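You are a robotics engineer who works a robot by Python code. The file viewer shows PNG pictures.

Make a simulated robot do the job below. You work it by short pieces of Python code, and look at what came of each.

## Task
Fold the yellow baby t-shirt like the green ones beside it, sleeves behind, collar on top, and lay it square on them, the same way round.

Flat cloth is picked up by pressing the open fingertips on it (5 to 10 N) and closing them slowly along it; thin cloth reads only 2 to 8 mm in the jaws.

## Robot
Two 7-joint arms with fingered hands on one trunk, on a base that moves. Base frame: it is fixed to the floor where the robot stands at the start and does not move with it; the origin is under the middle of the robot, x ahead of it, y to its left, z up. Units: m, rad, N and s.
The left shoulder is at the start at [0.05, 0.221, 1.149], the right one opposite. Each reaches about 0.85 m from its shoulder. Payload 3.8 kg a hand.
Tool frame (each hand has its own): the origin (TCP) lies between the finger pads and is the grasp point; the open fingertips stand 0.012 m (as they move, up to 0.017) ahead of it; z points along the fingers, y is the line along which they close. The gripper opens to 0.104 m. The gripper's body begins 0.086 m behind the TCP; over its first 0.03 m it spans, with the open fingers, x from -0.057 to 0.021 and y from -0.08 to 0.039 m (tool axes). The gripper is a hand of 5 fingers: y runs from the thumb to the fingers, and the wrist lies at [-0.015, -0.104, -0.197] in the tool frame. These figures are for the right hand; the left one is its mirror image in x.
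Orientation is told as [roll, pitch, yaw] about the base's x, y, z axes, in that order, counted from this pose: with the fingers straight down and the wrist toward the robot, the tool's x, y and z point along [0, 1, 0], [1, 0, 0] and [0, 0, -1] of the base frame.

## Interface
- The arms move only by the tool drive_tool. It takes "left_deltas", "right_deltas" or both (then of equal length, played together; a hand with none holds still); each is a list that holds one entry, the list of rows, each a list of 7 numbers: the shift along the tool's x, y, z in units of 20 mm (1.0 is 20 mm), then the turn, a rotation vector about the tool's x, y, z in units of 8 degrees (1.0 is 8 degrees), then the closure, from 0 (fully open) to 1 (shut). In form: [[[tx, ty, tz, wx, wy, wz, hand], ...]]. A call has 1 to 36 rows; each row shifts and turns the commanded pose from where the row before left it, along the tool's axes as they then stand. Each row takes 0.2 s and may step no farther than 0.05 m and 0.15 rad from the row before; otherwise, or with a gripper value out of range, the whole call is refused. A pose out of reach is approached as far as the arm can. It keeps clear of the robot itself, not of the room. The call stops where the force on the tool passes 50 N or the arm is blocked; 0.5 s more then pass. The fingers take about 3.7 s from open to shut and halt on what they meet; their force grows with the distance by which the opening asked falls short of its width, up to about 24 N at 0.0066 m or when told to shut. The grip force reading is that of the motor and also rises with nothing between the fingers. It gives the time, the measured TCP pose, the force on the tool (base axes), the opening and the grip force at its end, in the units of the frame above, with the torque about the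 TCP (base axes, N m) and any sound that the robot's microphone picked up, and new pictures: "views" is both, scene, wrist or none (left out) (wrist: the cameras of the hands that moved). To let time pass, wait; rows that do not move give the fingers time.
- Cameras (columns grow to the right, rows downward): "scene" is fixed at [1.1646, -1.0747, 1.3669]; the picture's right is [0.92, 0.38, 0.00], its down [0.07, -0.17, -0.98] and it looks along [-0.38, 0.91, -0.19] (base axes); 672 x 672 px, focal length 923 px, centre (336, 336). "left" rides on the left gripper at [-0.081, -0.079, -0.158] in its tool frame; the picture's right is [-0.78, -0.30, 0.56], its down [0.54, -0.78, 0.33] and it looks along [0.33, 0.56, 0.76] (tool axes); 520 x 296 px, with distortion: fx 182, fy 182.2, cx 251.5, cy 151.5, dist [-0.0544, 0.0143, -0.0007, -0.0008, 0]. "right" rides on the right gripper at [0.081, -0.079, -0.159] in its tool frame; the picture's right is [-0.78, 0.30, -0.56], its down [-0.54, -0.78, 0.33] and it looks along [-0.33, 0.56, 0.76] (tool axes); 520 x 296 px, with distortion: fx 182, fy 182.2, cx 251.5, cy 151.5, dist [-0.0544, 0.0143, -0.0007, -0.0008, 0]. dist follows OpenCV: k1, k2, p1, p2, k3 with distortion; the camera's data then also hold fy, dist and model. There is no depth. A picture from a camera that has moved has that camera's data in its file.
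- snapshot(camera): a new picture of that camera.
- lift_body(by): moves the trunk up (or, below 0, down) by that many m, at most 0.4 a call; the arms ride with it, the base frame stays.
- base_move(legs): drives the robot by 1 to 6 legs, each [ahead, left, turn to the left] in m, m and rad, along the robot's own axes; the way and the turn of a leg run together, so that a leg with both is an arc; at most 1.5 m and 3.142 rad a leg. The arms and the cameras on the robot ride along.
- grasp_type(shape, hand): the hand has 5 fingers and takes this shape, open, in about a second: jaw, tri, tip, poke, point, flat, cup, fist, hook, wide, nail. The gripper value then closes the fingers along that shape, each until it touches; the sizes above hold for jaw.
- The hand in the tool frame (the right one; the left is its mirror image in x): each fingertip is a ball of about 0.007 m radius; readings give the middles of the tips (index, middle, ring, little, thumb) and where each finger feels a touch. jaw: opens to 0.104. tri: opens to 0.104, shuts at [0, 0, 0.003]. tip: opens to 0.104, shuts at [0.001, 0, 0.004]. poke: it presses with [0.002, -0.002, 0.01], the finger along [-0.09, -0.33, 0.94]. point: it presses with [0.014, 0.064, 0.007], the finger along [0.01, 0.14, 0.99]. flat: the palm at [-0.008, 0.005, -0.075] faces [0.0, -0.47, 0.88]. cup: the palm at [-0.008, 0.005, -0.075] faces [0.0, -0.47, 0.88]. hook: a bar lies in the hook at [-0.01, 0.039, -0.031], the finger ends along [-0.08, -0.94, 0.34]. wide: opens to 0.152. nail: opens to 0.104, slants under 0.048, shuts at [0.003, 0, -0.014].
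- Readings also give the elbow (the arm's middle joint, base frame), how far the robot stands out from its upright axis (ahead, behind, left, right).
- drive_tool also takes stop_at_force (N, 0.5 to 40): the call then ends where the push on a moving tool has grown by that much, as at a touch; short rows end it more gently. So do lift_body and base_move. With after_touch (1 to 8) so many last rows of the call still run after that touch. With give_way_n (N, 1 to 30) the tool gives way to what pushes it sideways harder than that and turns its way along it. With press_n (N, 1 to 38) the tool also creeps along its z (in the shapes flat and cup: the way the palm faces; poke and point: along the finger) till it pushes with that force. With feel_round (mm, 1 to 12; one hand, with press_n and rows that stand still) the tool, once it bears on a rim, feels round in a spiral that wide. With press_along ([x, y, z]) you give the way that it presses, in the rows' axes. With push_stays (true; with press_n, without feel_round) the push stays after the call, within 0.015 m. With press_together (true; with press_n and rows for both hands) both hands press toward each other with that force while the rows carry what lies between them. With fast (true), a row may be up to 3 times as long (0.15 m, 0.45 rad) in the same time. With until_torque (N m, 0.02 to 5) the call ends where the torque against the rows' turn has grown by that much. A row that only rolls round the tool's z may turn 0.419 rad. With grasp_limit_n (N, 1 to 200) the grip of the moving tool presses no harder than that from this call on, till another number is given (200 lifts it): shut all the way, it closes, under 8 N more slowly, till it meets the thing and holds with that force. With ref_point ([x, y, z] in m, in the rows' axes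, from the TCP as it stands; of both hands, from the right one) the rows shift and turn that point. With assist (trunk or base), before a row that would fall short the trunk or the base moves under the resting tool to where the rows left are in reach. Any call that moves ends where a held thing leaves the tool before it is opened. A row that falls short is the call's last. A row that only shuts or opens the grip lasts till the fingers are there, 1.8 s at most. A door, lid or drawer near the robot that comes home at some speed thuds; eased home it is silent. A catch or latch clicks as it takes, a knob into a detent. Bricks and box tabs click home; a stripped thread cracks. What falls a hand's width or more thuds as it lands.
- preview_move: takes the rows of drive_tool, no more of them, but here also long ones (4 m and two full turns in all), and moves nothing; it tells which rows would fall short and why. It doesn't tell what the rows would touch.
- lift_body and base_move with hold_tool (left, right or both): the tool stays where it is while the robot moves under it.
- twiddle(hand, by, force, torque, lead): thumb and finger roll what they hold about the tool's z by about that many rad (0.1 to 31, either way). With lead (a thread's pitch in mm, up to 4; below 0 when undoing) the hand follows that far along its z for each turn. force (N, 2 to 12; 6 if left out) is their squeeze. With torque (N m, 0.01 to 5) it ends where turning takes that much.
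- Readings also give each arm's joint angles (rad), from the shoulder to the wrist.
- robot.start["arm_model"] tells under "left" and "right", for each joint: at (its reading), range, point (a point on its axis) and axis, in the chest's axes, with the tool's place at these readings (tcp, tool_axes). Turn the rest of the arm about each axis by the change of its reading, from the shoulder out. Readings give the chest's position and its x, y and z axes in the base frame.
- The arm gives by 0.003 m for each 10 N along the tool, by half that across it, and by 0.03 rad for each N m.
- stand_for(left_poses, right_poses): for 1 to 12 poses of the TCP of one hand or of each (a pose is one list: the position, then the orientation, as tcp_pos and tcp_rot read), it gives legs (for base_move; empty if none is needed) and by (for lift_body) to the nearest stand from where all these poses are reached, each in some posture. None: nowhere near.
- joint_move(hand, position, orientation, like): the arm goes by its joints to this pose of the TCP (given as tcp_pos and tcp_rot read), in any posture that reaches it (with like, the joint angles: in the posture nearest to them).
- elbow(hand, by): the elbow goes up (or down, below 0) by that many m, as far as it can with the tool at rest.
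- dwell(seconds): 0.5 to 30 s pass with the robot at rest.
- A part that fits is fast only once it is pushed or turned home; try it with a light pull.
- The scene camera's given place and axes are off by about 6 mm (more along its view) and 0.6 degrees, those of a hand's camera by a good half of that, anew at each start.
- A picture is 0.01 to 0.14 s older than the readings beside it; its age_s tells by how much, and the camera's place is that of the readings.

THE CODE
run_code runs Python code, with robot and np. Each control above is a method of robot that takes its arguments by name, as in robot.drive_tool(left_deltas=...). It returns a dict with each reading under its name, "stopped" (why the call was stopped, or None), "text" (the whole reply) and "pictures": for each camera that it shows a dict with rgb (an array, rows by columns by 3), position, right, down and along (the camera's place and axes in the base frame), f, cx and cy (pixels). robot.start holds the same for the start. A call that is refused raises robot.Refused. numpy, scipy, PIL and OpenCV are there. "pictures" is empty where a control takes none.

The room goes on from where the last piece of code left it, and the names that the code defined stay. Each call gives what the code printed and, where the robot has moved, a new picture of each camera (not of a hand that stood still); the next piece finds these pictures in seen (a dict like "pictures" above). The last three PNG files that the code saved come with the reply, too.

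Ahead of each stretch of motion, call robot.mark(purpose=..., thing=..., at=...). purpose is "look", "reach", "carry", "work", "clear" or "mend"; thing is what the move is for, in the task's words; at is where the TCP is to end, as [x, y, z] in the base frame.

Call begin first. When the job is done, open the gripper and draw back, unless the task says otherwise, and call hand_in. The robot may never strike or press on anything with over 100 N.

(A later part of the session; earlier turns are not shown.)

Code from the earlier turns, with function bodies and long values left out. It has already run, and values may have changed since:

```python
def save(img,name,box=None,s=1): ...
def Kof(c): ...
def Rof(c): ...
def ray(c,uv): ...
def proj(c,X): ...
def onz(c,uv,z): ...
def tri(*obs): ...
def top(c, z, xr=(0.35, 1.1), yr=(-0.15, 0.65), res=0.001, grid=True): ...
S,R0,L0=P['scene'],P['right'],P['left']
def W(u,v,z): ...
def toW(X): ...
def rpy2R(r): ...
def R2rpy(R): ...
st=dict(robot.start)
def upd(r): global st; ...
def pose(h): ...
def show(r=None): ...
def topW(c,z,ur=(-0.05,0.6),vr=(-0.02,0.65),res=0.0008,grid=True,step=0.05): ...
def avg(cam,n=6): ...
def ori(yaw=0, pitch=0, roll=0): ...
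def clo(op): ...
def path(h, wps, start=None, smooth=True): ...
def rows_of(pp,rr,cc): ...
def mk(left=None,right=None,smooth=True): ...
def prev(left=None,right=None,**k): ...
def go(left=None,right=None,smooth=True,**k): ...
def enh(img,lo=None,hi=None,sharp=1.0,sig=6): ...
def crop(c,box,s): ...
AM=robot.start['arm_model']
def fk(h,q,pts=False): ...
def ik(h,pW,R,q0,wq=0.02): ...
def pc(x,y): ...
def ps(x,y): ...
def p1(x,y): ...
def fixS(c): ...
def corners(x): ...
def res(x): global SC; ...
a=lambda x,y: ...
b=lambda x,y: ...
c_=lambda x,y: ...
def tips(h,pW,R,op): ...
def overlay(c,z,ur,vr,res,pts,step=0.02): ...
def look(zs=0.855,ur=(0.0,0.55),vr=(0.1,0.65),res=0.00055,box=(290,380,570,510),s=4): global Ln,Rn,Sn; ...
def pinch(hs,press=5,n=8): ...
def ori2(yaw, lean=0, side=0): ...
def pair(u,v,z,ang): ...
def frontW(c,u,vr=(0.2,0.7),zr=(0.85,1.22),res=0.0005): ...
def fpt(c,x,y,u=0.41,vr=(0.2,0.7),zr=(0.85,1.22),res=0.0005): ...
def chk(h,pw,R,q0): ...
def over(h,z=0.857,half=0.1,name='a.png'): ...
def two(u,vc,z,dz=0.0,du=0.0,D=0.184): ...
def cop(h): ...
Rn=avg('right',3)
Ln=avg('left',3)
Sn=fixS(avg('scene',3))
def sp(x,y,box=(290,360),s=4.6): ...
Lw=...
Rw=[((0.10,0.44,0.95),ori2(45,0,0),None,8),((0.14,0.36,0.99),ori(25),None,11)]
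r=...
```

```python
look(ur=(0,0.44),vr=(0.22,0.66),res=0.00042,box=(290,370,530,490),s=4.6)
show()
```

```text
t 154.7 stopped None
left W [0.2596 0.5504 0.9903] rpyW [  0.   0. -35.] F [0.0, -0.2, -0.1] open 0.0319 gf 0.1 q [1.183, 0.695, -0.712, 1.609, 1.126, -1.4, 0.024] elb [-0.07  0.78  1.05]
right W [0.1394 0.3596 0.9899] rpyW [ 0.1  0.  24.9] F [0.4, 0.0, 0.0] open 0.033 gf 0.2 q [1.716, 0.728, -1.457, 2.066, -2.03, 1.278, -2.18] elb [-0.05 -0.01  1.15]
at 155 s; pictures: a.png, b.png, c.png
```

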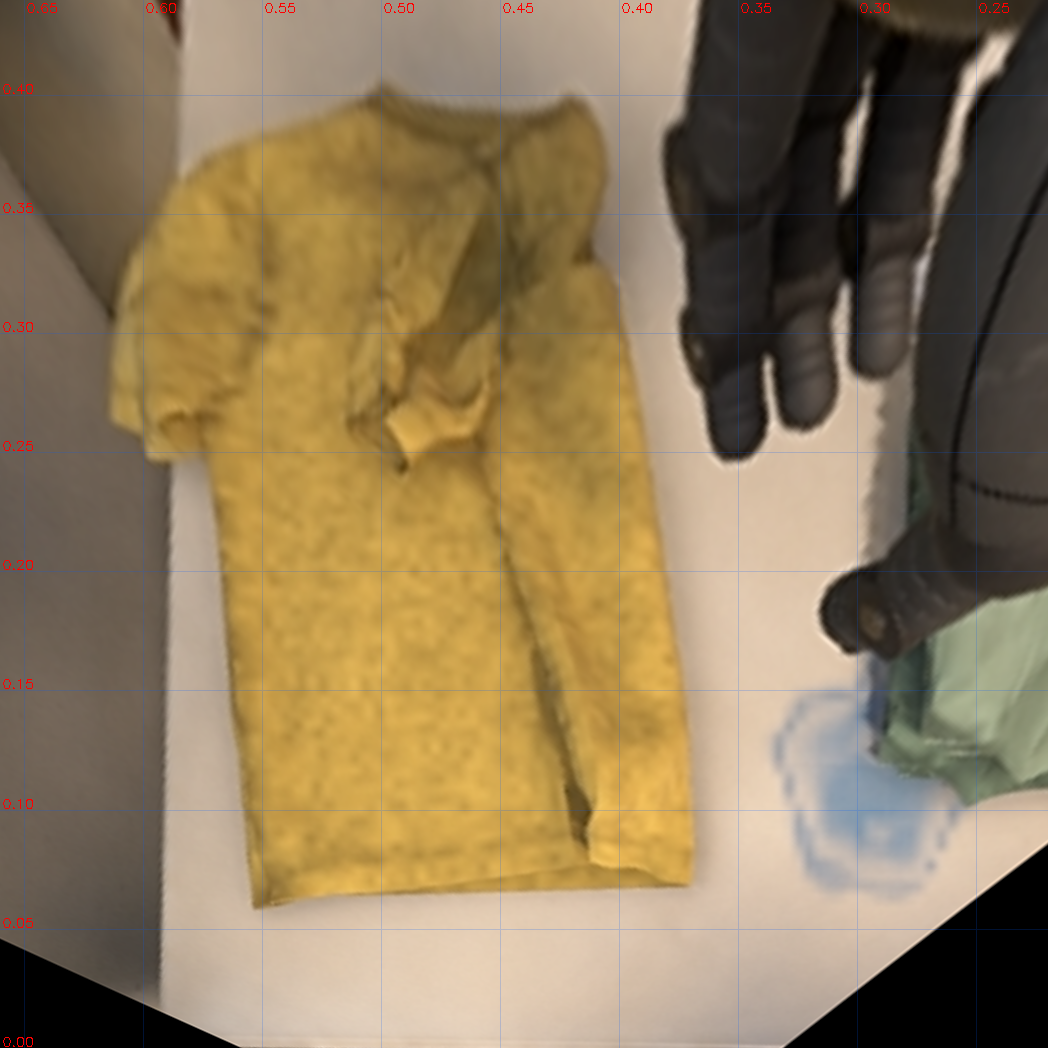

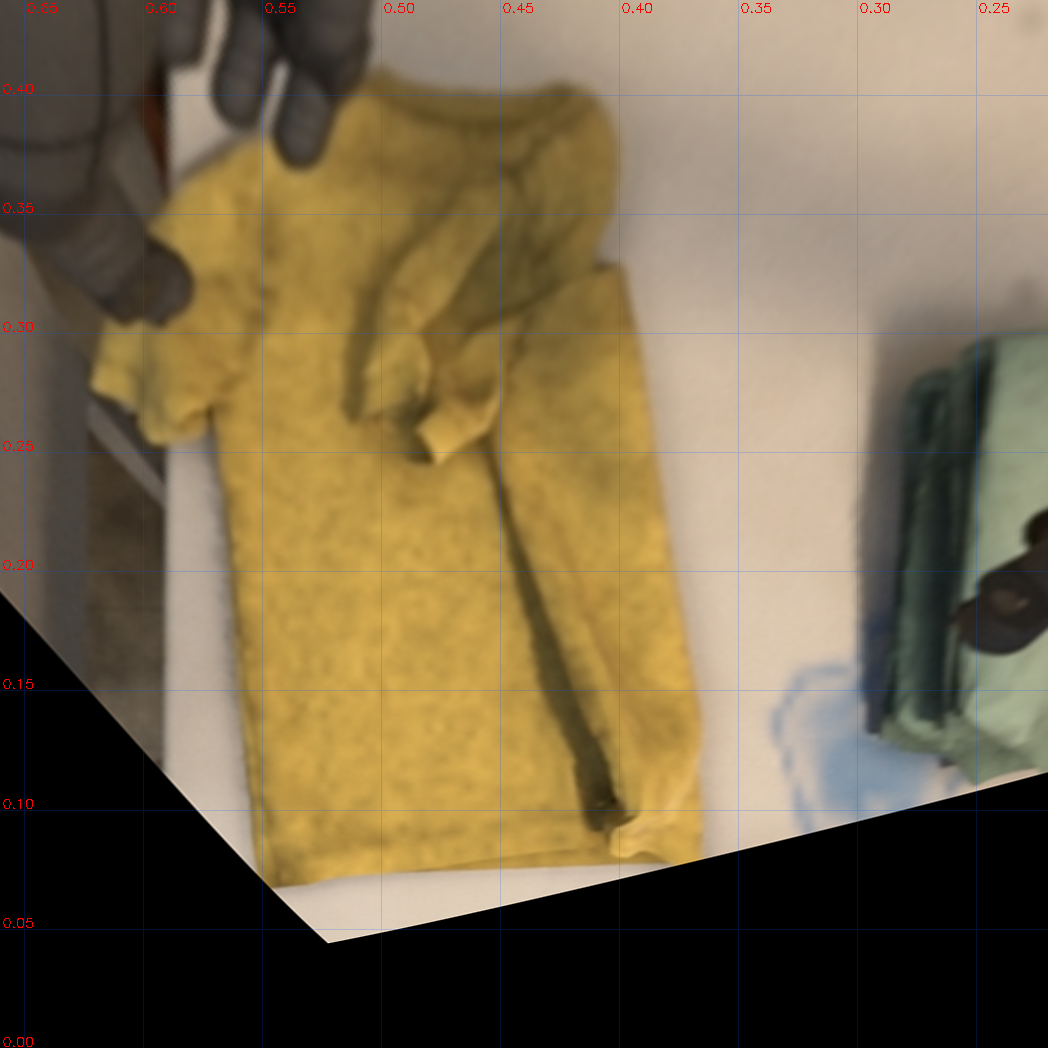

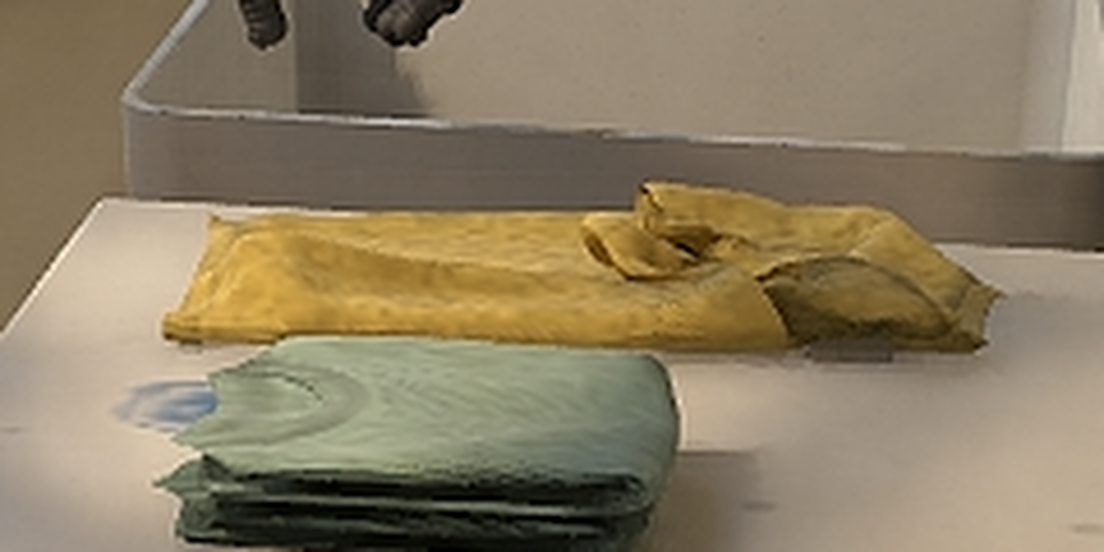

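```python
save(np.hstack([topW(L0,0.855,(0,0.5),(0.2,0.72),0.0007),topW(R0,0.855,(0,0.5),(0.08,0.6),0.0007)]),'a.png')
save(crop(Ln,(0,0,520,296),2.2),'b.png')
save(crop(Sn,(230,200,672,560),2.4),'c.png')
print(toW(Ln['position']),toW(Rn['position']),toW(Sn['position']))
```

```text
[0.14882527 0.52766944 1.1482    ] [0.03478864 0.39987309 1.1477    ] [ 0.34751931 -1.25789311  1.36497706]
at 155 s; pictures: a.png, b.png, c.png
```

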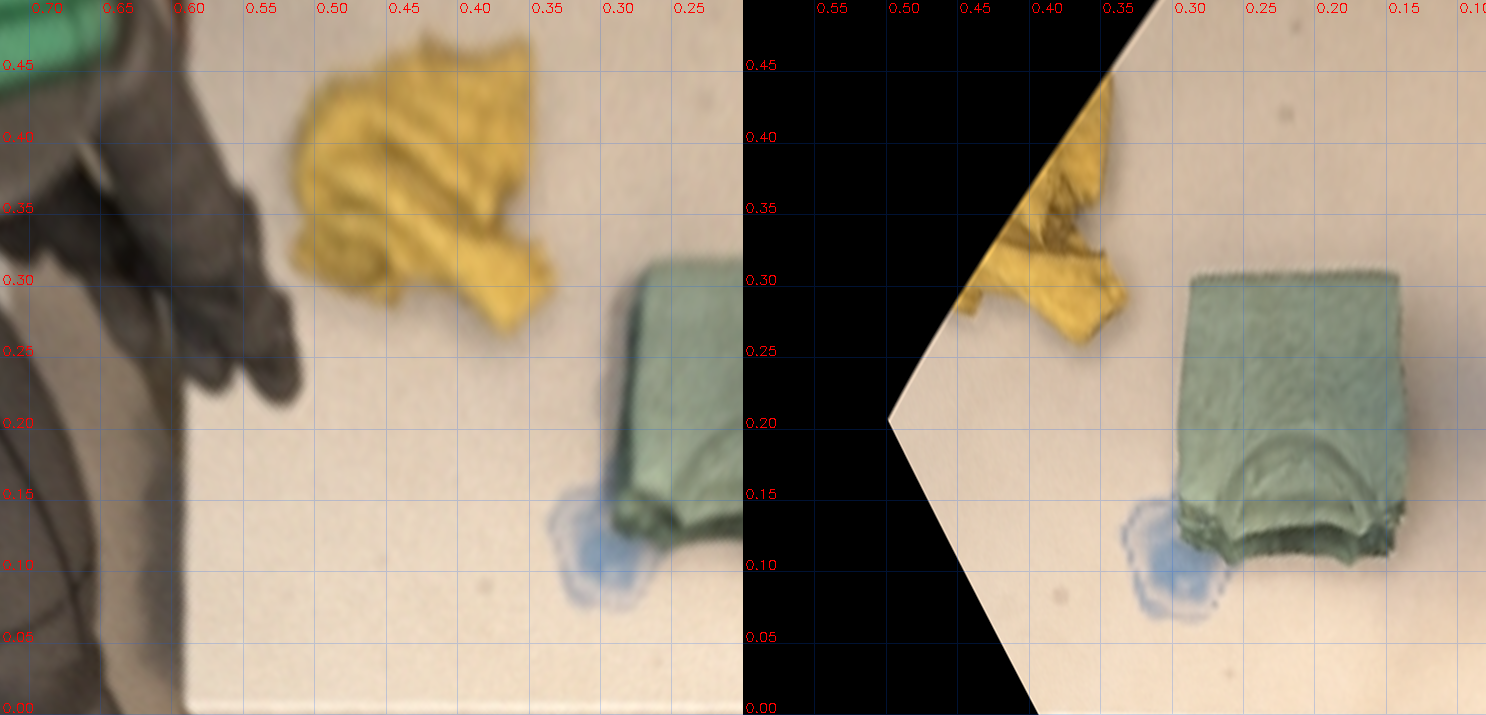

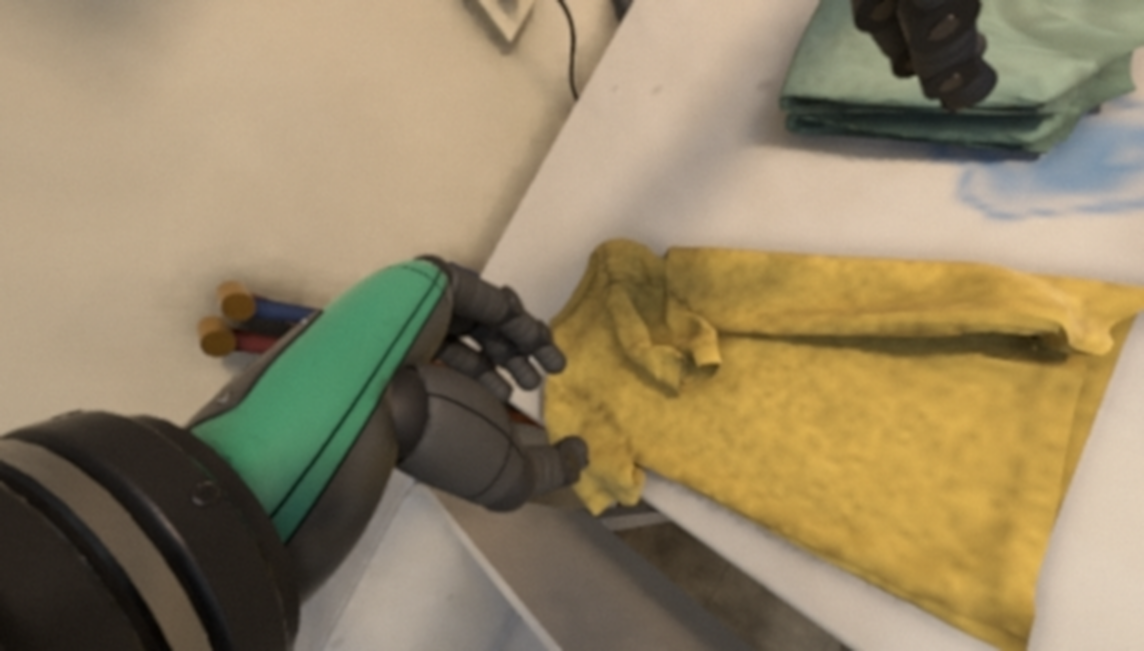

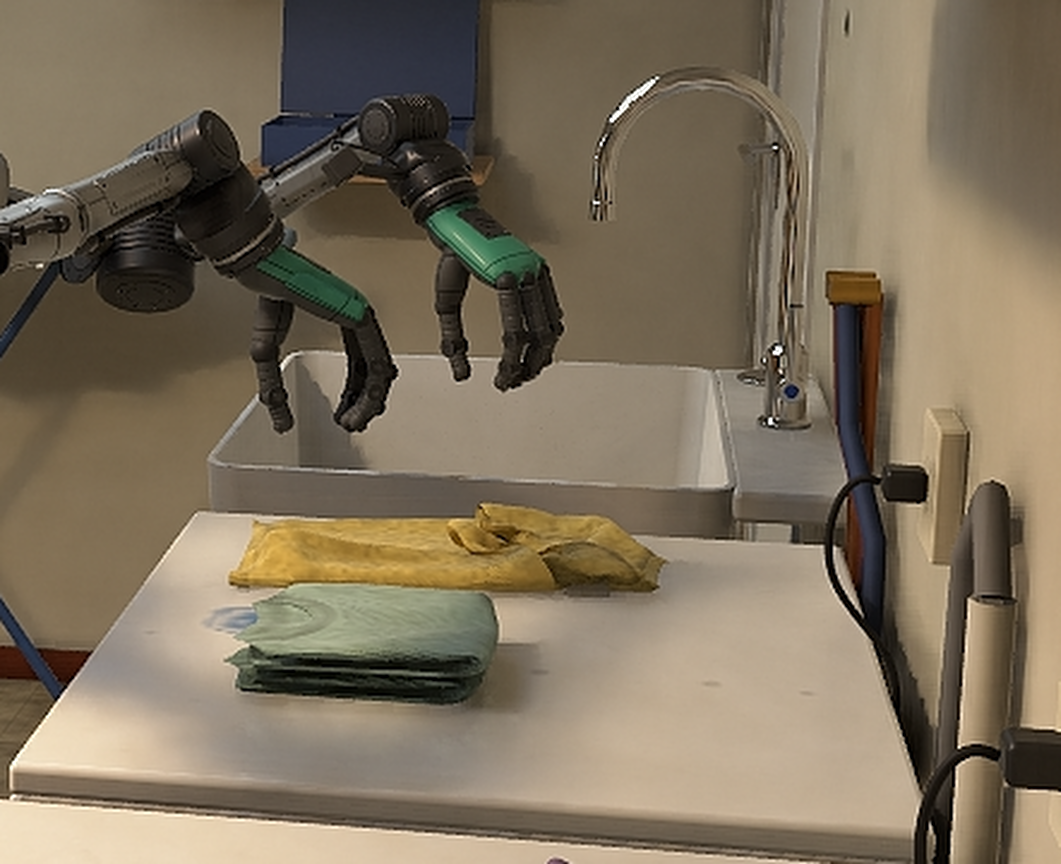

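```python
def px(c,u,v,z=0.855): return proj(c,W(u,v,z)[None])[0]
X,e=tri((Rn,px(Rn,0.2636,0.613)),(Ln,px(Ln,0.278,0.621)),(Sn,(429.8,410.2)));print(toW(X),e)
X,e=tri((Rn,px(Rn,0.2636,0.613)),(Sn,(429.8,410.2)));print(toW(X),e)
X,e=tri((Rn,px(Rn,0.2636,0.613)),(Ln,px(Ln,0.278,0.621)));print(toW(X),e)
for z in (0.87,0.88,0.89,0.9,0.91):
    print(z,toW(onz(Sn,(230+400/2.4,200+474/2.4),z)).round(3),toW(onz(Ln,(490/2.2,575/2.2),z)).round(3))
p=px(Rn,0.3,0.58);print(p)
a=crop(Rn,(int(p[0])-50,int(p[1])-40,int(p[0])+50,int(p[1])+40),8)
p=px(Ln,0.3,0.58);print(p)
b=crop(Ln,(int(p[0])-50,int(p[1])-40,int(p[0])+50,int(p[1])+40),8)
save(np.hstack([np.array(a),np.array(b)]),'a.png')
Sn=fixS(avg('scene',8));save(crop(Sn,(400,390,520,460),10),'c.png')
```

```text
[0.26230344 0.61331916 0.861     ] [0.0041, 0.0126, 0.0098]
[0.25523353 0.60622294 0.8616    ] [0.0027, 0.0027]
[0.28774295 0.63158309 0.8274    ] [0.0029, 0.0029]
0.87 [0.179 0.658 0.87 ] [0.325 0.71  0.87 ]
0.88 [0.183 0.619 0.88 ] [0.319 0.704 0.88 ]
0.89 [0.186 0.58  0.89 ] [0.312 0.697 0.89 ]
0.9 [0.19  0.542 0.9  ] [0.306 0.691 0.9  ]
0.91 [0.193 0.503 0.91 ] [0.3   0.684 0.91 ]
[199.92486446  68.52246913]
[271.52992546 204.86936288]
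at 155 s; pictures: a.png, c.png
```

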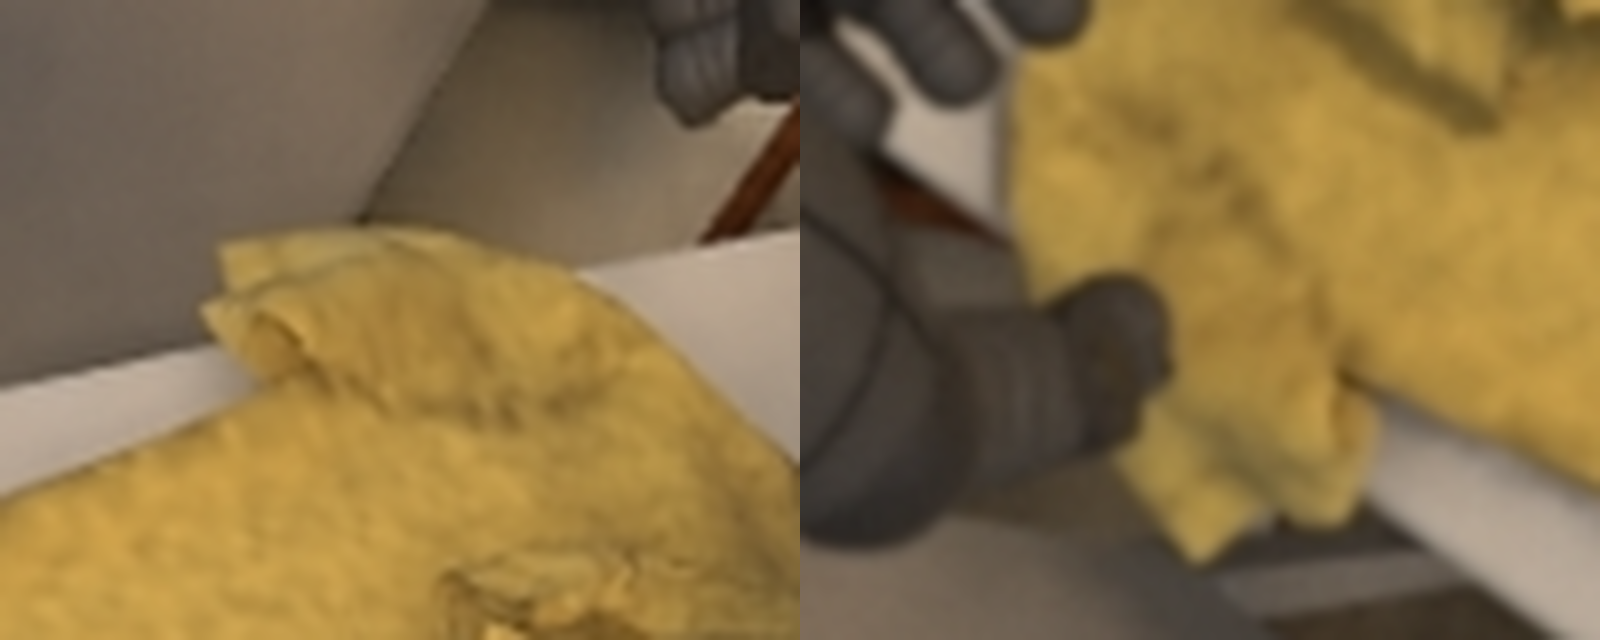

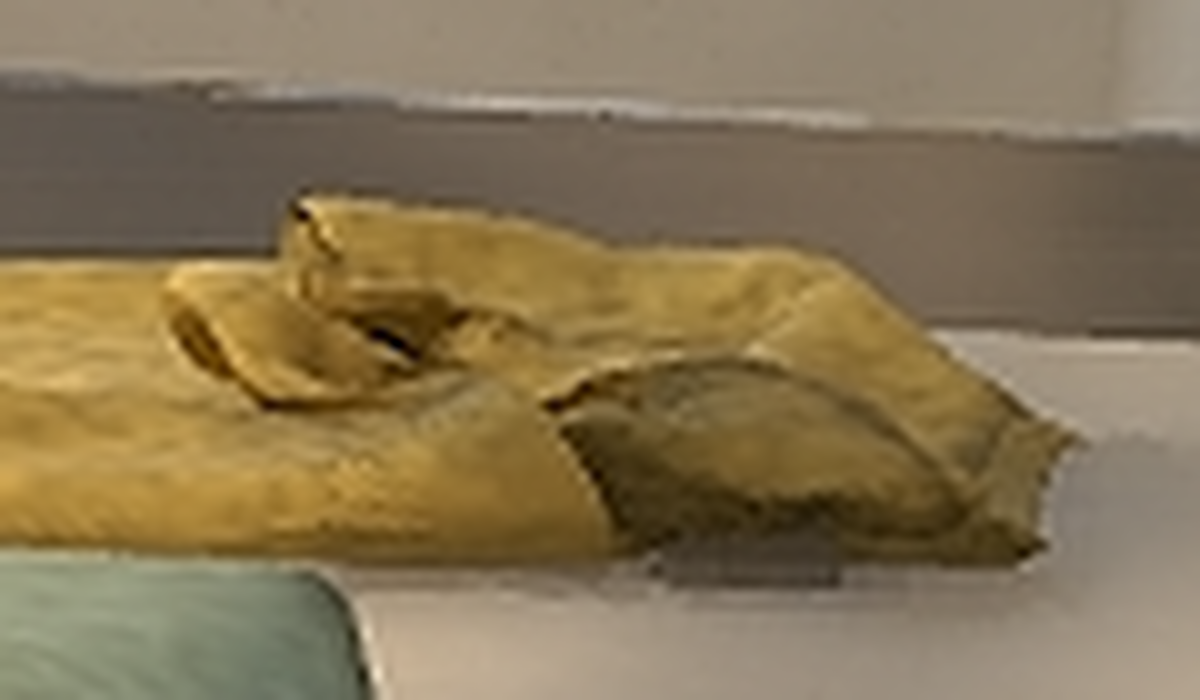

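```python
qL=np.array(st['left_joints'] if 'left_joints' in st else st[[k for k in st if k.startswith('left_joint')][0]])
qR=np.array(st[[k for k in st if k.startswith('right_joint')][0]])
print(np.round(AM['left']['range'],2).tolist());print(np.round(AM['right']['range'],2).tolist())
for y in (-60,-70,-83):
    print('L',y,chk('left',(0.285,0.595,0.862),ori(y),qL),chk('left',(0.30,0.45,0.885),ori(y,25),qL),chk('left',(0.30,0.45,0.885),ori(y,35),qL))
for y in (60,75,90):
    print('R',y,chk('right',(0.1,0.55,0.862),ori(y),qR),chk('right',(0.1,0.47,0.875),ori(y,-30),qR))
for y in (25,35,45):
    print('R sh',y,chk('right',(0.36,0.425,0.866),ori(y),qR),'L sh',chk('left',(0.355,0.52,0.866),ori(-y),qL))
print(st['text'])
```

```text
[[-1.15, 2.97], [-0.4, 2.57], [-2.57, 2.57], [0.03, 2.51], [-2.86, 2.86], [-2.01, 2.01], [-3.0, 3.0]]
[[-1.15, 2.97], [-0.4, 2.57], [-2.57, 2.57], [0.03, 2.51], [-2.86, 2.86], [-2.01, 2.01], [-3.0, 3.0]]
L -60 ok [ 1.06  0.6  -0.67  1.18  1.35 -1.3  -0.8 ] ok [ 1.47  0.01 -0.95  0.55  1.04 -1.49 -0.61] NO [ 1.58 -0.18 -0.97  0.2   0.96 -1.49 -0.7 ]
L -70 ok [ 1.11  0.55 -0.66  1.05  1.39 -1.4  -1.02] ok [ 1.49 -0.02 -0.94  0.49  1.06 -1.5  -0.81] NO [ 1.58 -0.19 -0.97  0.2   0.96 -1.5  -0.87]
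L -83 ok [ 1.2   0.46 -0.66  0.84  1.41 -1.53 -1.3 ] ok [ 1.51 -0.06 -0.93  0.4   1.08 -1.52 -1.07] NO [ 1.58 -0.2  -0.98  0.2   0.97 -1.52 -1.09]
R 60 ok [ 1.51  0.21 -1.62  1.66 -2.08  0.92 -2.61] ok [ 1.18  0.74 -1.5   2.06 -2.72  0.43 -2.41]
R 75 ok [ 1.77  0.17 -1.89  1.59 -1.62  0.62 -2.98] ok [ 1.69  0.66 -2.01  1.92 -2.39 -0.02 -2.51]
R 90 NO [ 1.98  0.09 -2.12  1.68 -1.57  0.37 -2.98] ok [ 1.88  0.5  -2.23  1.73 -2.69 -0.41 -2.15]
R sh 25 ok [ 1.52  0.02 -1.47  0.7  -1.96  0.86 -2.82] L sh ok [ 1.19  0.4  -0.85  1.08  0.91 -1.09  0.01]
R sh 35 NO [ 1.64  0.06 -1.77  0.75 -1.58  0.72 -2.98] L sh ok [ 1.21  0.38 -0.83  1.    1.04 -1.09 -0.25]
R sh 45 NO [ 1.69  0.13 -1.87  0.91 -1.57  0.62 -2.98] L sh ok [ 1.24  0.34 -0.79  0.88  1.15 -1.13 -0.53]
t: 154.7
left_tcp_pos: [0.6777, 0.6726, 0.9903]
left_tcp_rot: [0.0, 0.0, -0.384]
left_force: [0.0, -0.2, -0.1]
left_moment: [0.01, 0.01, 0.0]
left_opening: 0.0319
left_gripper_force: 0.1
left_shape: jaw
left_fingertips: [[-0.0059, 0.0231, 0.0035], [0.011, 0.0227, 0.0039], [0.0284, 0.0246, -0.0004], [0.043, 0.0243, -0.0114], [0.0002, -0.0237, 0.0032]]
left_joint angles: [1.183, 0.695, -0.712, 1.609, 1.126, -1.4, 0.024]
left_elbow: [0.303, 0.8192, 1.049]
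right_tcp_pos: [0.6033, 0.4597, 0.9899]
right_tcp_rot: [0.002, 0.0, 0.66]
right_force: [0.4, 0.0, 0.0]
right_moment: [0.01, 0.06, 0.02]
right_opening: 0.033
right_gripper_force: 0.2
right_shape: jaw
right_fingertips: [[0.0064, 0.0239, 0.0037], [-0.0117, 0.0243, 0.0045], [-0.0286, 0.025, -0.0004], [-0.0432, 0.0258, -0.0125], [0.0001, -0.0248, 0.0029]]
right_joint angles: [1.716, 0.728, -1.457, 2.066, -2.03, 1.278, -2.18]
right_elbow: [0.4991, 0.0569, 1.1531]
left joints allow a turn about the tool's z of: [1.571, -2.793]
right joints allow a turn about the tool's z of: [5.76, -0.524]
trunk travel left (down, up): [-0.226, 0.23]
robot x, y, heading: [0.1293, 0.3801, 0.225]
stands out: [0.67, 0.36, 0.47, 0.46]
chest position: [0.1418, 0.3791, 1.1536]
chest axes: [[0.9653, 0.2208, -0.1394], [-0.223, 0.9748, 0.0], [0.1359, 0.0311, 0.9902]]
stops so far: 1
at 155 s; pictures: none, as the robot has not moved
```

```python
robot.mark(purpose='reach',thing='left sleeve of the yellow t-shirt',at=W(0.292,0.599,0.862).tolist())
wl=[((0.289,0.595,0.925),ori(-75,-6),clo(0.046),7),((0.292,0.599,0.884),ori(-83,-8),clo(0.046),4)]
r=prev(left=wl)
if 'every row is in reach' in r['text']:
    go(left=wl)
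    p,R=pose('left');T=p+np.array(st['left_fingertips'])@R.T;print(toW(T).round(3))
    over('left',0.858,0.09,'a.png')
    c=avg('right',3);save(overlay(c,0.858,(0.2,0.38),(0.5,0.68),0.0002,T),'b.png')
    save(crop(fixS(avg('scene',4)),(380,360,520,460),7),'c.png')
```

```text
left_deltas 11 max step 0.014 rot 0.101
every row is in reach
left fingertips at the last pose, as now bent (base frame): [[0.702, 0.703, 0.883], [0.718, 0.709, 0.883], [0.734, 0.715, 0.887], [0.748, 0.72, 0.899], [0.692, 0.749, 0.877]]
left_deltas 11 max step 0.014 rot 0.101
t 157.3 stopped None
left W [0.2929 0.5989 0.8837] rpyW [  0.3  -8.  -83.3] F [-0.2, 0.1, 0.2] open 0.0449 gf 0.0 q [1.25, 0.468, -0.646, 0.745, 1.555, -1.538, -1.389] elb [-0.04  0.72  1.05]
right W [0.1396 0.36   0.9896] rpyW [ 0.1  0.  24.9] F [0.4, -0.2, -0.2] open 0.033 gf 0.0 q [1.716, 0.726, -1.457, 2.066, -2.03, 1.278, -2.18] elb [-0.05 -0.01  1.15]
left joints allow a turn about the tool's z of: [0.175, -3.491]
stops so far: 1
[[0.29  0.568 0.883]
 [0.307 0.57  0.884]
 [0.324 0.572 0.887]
 [0.339 0.573 0.901]
 [0.289 0.629 0.876]]
left tips [[0.29, 0.568, 0.883], [0.307, 0.57, 0.884], [0.324, 0.572, 0.887], [0.339, 0.573, 0.901], [0.289, 0.629, 0.876]]
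at 157 s; pictures: scene, left, a.png, b.png, c.png
```

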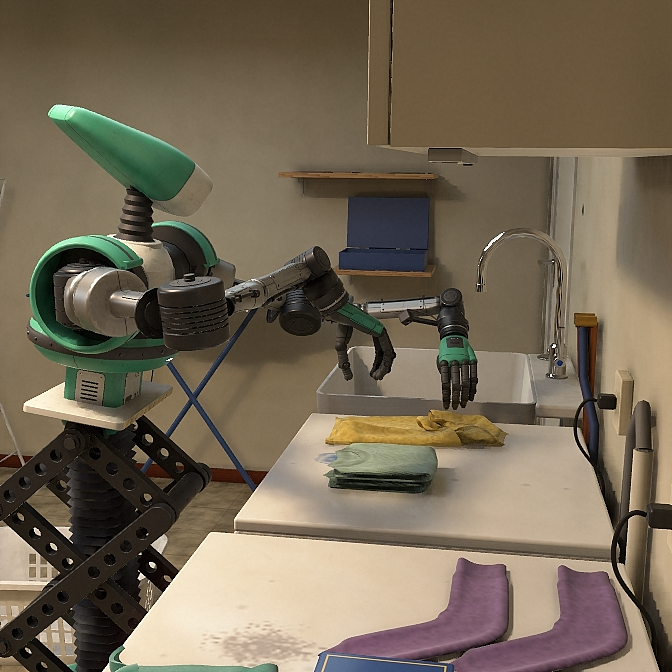

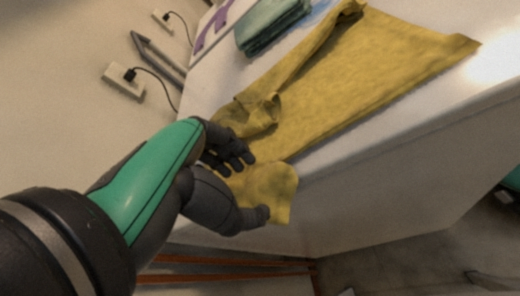

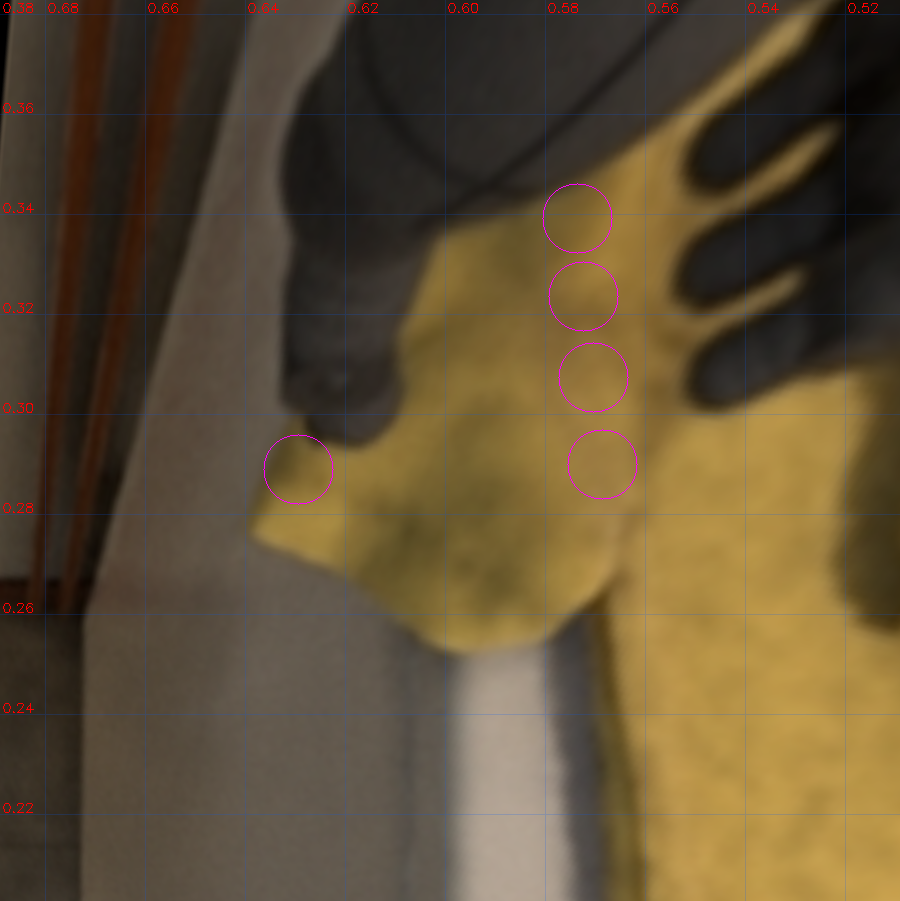

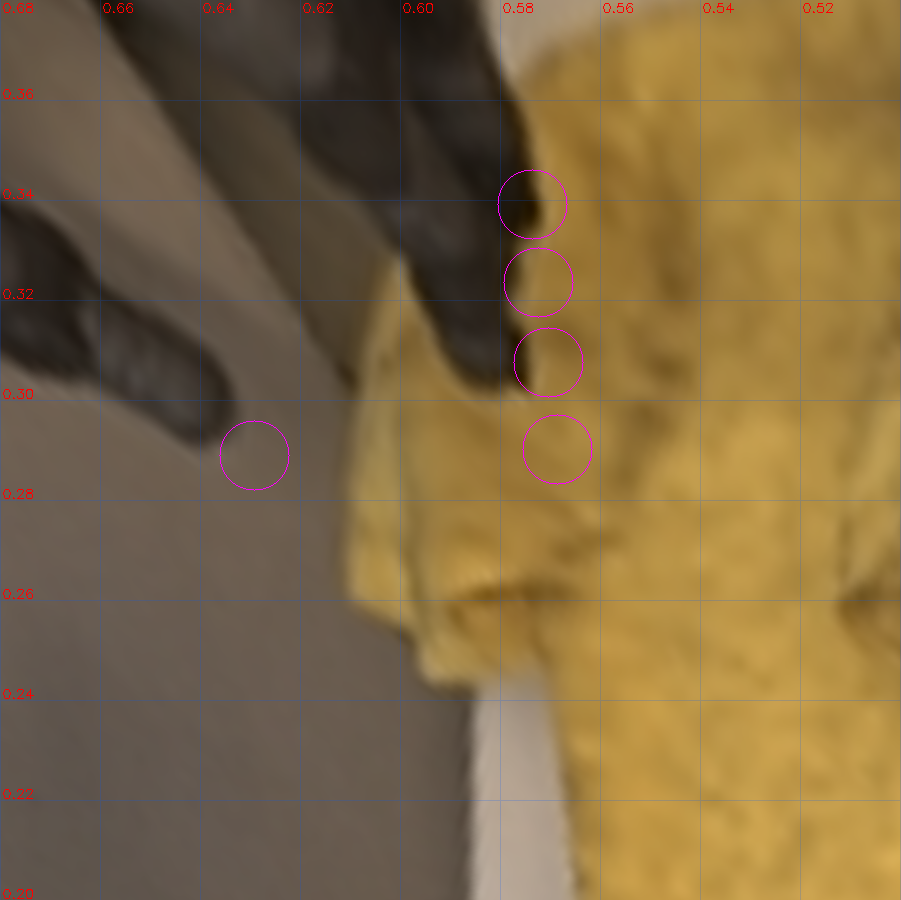

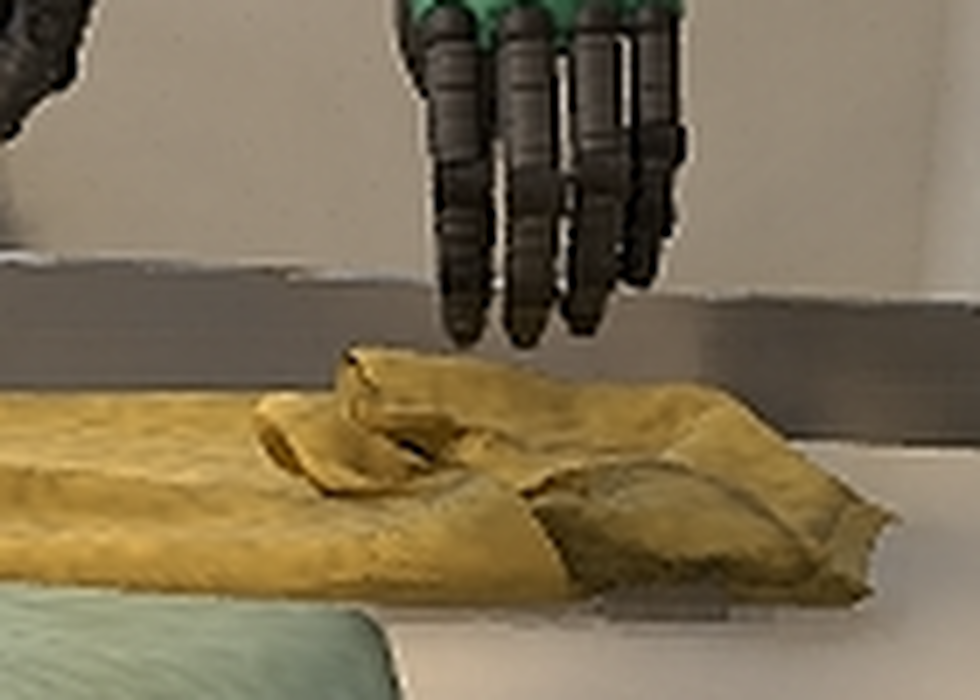

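```python
m0={h:np.array(st[h+'_moment']) for h in('left','right')};f0_={h:np.array(st[h+'_force']) for h in('left','right')}
go(left=[((0.291,0.605,0.8605),ori(-83,-8),None,4)])
go(left=[(None,None,None,4)],press_n=4,push_stays=True)
print(cop('left'))
p,R=pose('left');T=p+np.array(st['left_fingertips'])@R.T;print(toW(T).round(3))
c=avg('left',3);save(crop(c,(180,110,340,260),6),'a.png')
c=avg('right',3);save(crop(c,(140,20,280,130),7),'b.png')
```

```text
left_deltas 4 max step 0.006 rot 0.002
t 158.4 stopped None
left W [0.2913 0.6054 0.8604] rpyW [ -0.2  -8.  -83.1] F [0.1, -0.1, 0.1] open 0.0449 gf 0.0 q [1.232, 0.456, -0.644, 0.688, 1.548, -1.524, -1.443] elb [-0.04  0.72  1.04]
right W [0.1396 0.36   0.9896] rpyW [ 0.1  0.  24.9] F [0.1, -0.1, 0.1] open 0.033 gf 0.0 q [1.716, 0.726, -1.457, 2.066, -2.03, 1.278, -2.18] elb [-0.05 -0.01  1.15]
left joints allow a turn about the tool's z of: [0.175, -3.491]
stops so far: 1
left_deltas 4 max step 0.0 rot 0.0
t 159.5 stopped None
left W [0.2911 0.6043 0.8557] rpyW [ -0.1  -8.1 -83.1] F [0.1, 0.2, 2.7] open 0.0451 gf 0.1 q [1.229, 0.449, -0.644, 0.675, 1.546, -1.518, -1.456] elb [-0.04  0.72  1.04]
right W [0.1392 0.36   0.9898] rpyW [ 0.1  0.  24.9] F [0.3, -0.4, 0.0] open 0.033 gf 0.1 q [1.716, 0.726, -1.459, 2.066, -2.03, 1.278, -2.18] elb [-0.05 -0.01  1.15]
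left_mean force: [0.21, 0.03, 0.55]
left_still pressing with: 4
right_mean force: [0.34, -0.21, -0.06]
left joints allow a turn about the tool's z of: [0.175, -3.491]
stops so far: 1
Fz 2.5 cop tool x -0.022 y 0.020
[[0.288 0.574 0.856]
 [0.306 0.576 0.856]
 [0.322 0.578 0.859]
 [0.338 0.579 0.873]
 [0.287 0.635 0.848]]
at 160 s; pictures: scene, left, a.png, b.png
```

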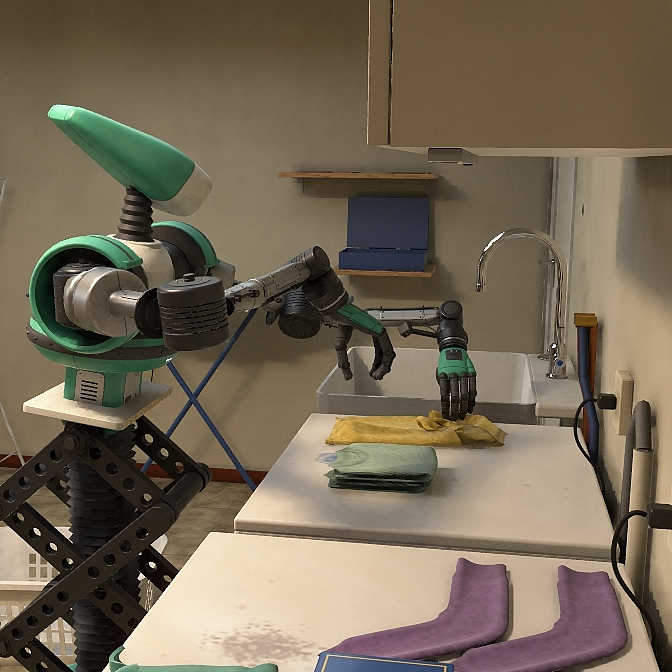

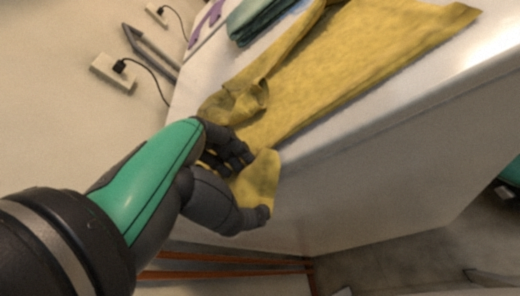

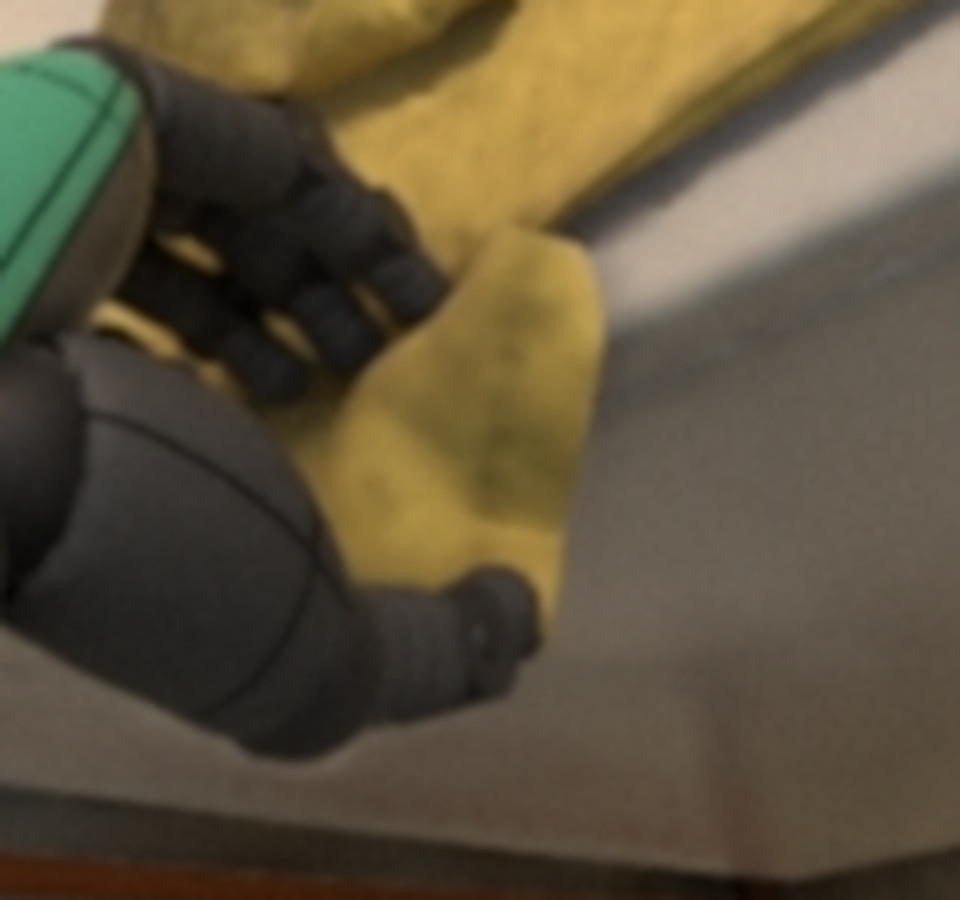

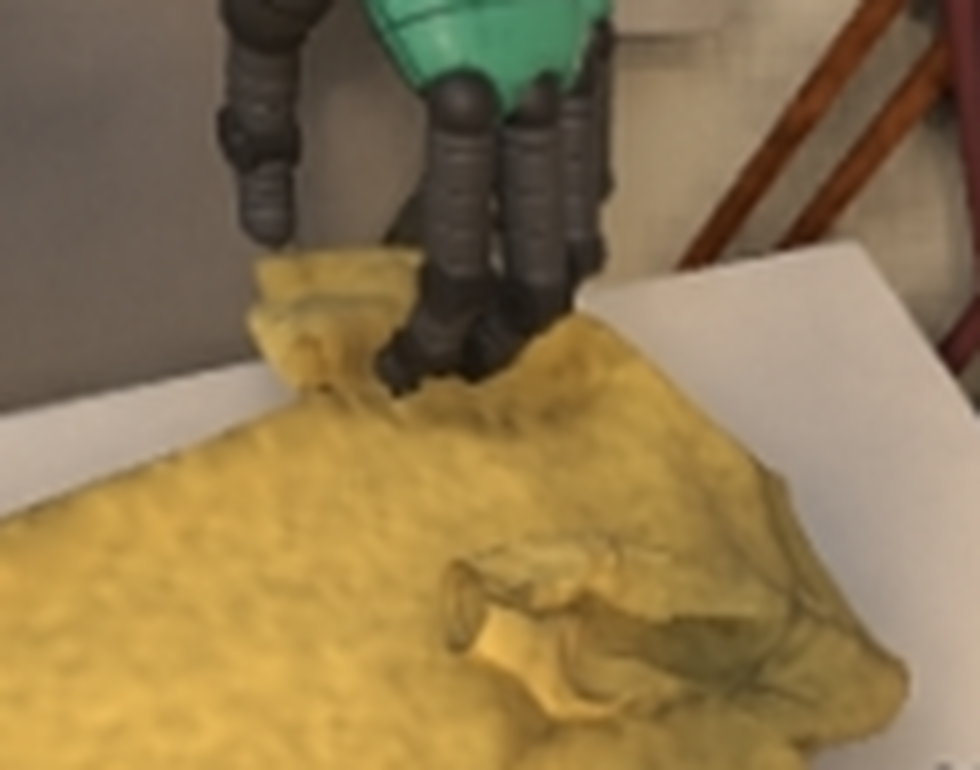

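```python
go(left=[((0.288,0.579,0.859),ori(-83,-1),1.0,9),(None,None,1.0,2)],smooth=False,press_n=4)
p,R=pose('left');T=p+np.array(st['left_fingertips'])@R.T;print(toW(T).round(3))
c=avg('left',3);save(crop(c,(180,110,340,260),6),'a.png')
c=avg('right',3);save(crop(c,(140,20,280,130),7),'b.png')
```

```text
left_deltas 11 max step 0.003 rot 0.014
t 162.2 stopped None
left W [0.288  0.5786 0.8603] rpyW [  0.2  -1.2 -82.6] F [-0.2, 0.6, 2.2] open 0.0 gf 24.1 q [1.211, 0.45, -0.702, 0.843, 1.457, -1.489, -1.283] elb [-0.04  0.72  1.04]
right W [0.1393 0.3598 0.9898] rpyW [ 0.1  0.  24.9] F [0.4, -0.2, 0.0] open 0.033 gf 0.1 q [1.716, 0.726, -1.457, 2.066, -2.03, 1.278, -2.18] elb [-0.05 -0.01  1.15]
left_mean force: [0.31, 1.37, 3.79]
right_mean force: [0.31, -0.21, -0.04]
left joints allow a turn about the tool's z of: [0.175, -3.316]
stops so far: 1
[[0.284 0.576 0.857]
 [0.299 0.578 0.857]
 [0.316 0.582 0.859]
 [0.331 0.582 0.872]
 [0.287 0.59  0.858]]
at 163 s; pictures: scene, left, a.png, b.png
```

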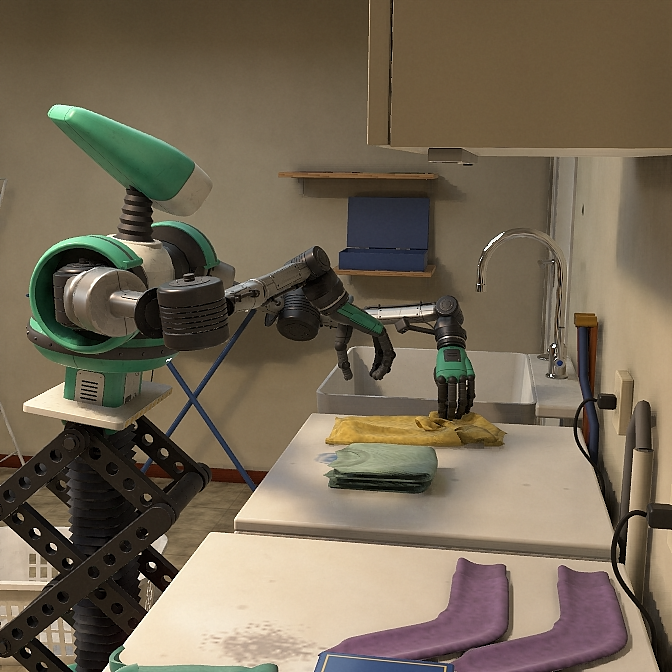

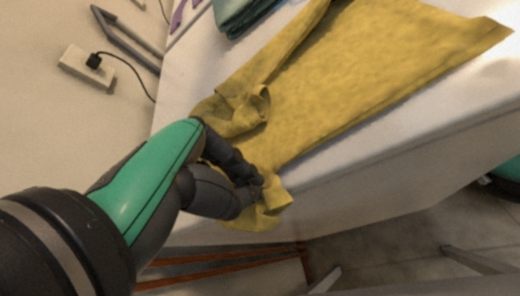

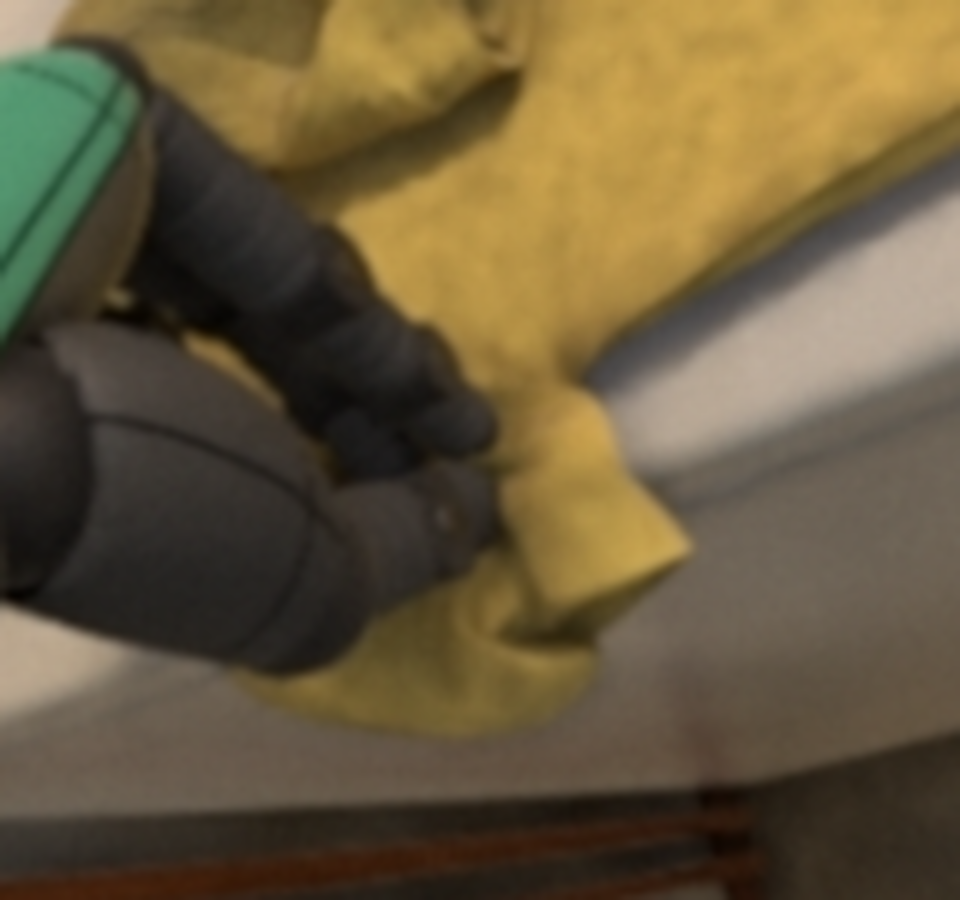

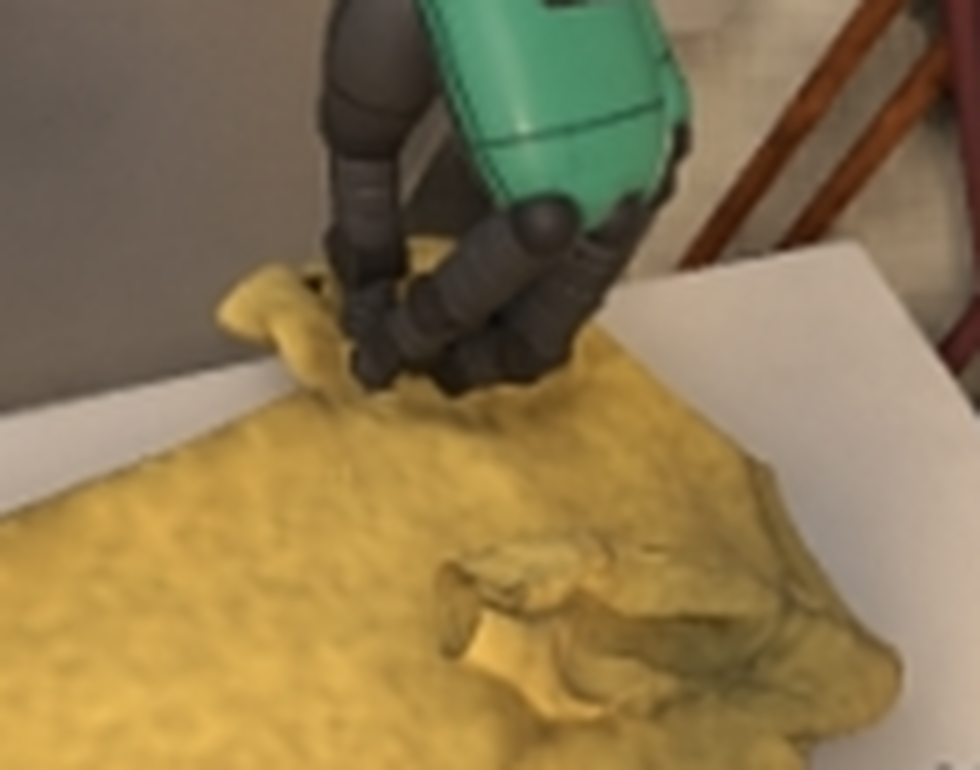

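```python
robot.mark(purpose='work',thing='fold the left side and sleeve of the yellow t-shirt',at=W(0.30,0.48,0.885).tolist())
go(left=[((0.289,0.568,0.862),None,None,2),((0.290,0.558,0.882),ori(-81,4),None,4)])
c=avg('left',3);save(crop(c,(180,110,340,260),6),'a.png')
c=avg('right',3);save(crop(c,(140,20,280,130),7),'b.png')
save(crop(fixS(avg('scene',4)),(380,360,520,460),7),'c.png')
```

```text
left_deltas 6 max step 0.007 rot 0.024
t 164.4 stopped None
left W [0.2898 0.5583 0.8811] rpyW [ -0.1   4.4 -81.1] F [0.3, -0.2, -0.3] open 0.0 gf 24.1 q [1.262, 0.417, -0.754, 0.895, 1.379, -1.511, -1.143] elb [-0.03  0.71  1.05]
right W [0.1396 0.3599 0.9897] rpyW [ 0.1  0.  24.9] F [0.2, -0.2, 0.0] open 0.033 gf 0.0 q [1.716, 0.726, -1.457, 2.066, -2.03, 1.278, -2.18] elb [-0.05 -0.01  1.15]
left joints allow a turn about the tool's z of: [0.349, -3.142]
stops so far: 1
at 166 s; pictures: scene, left, a.png, b.png, c.png
```

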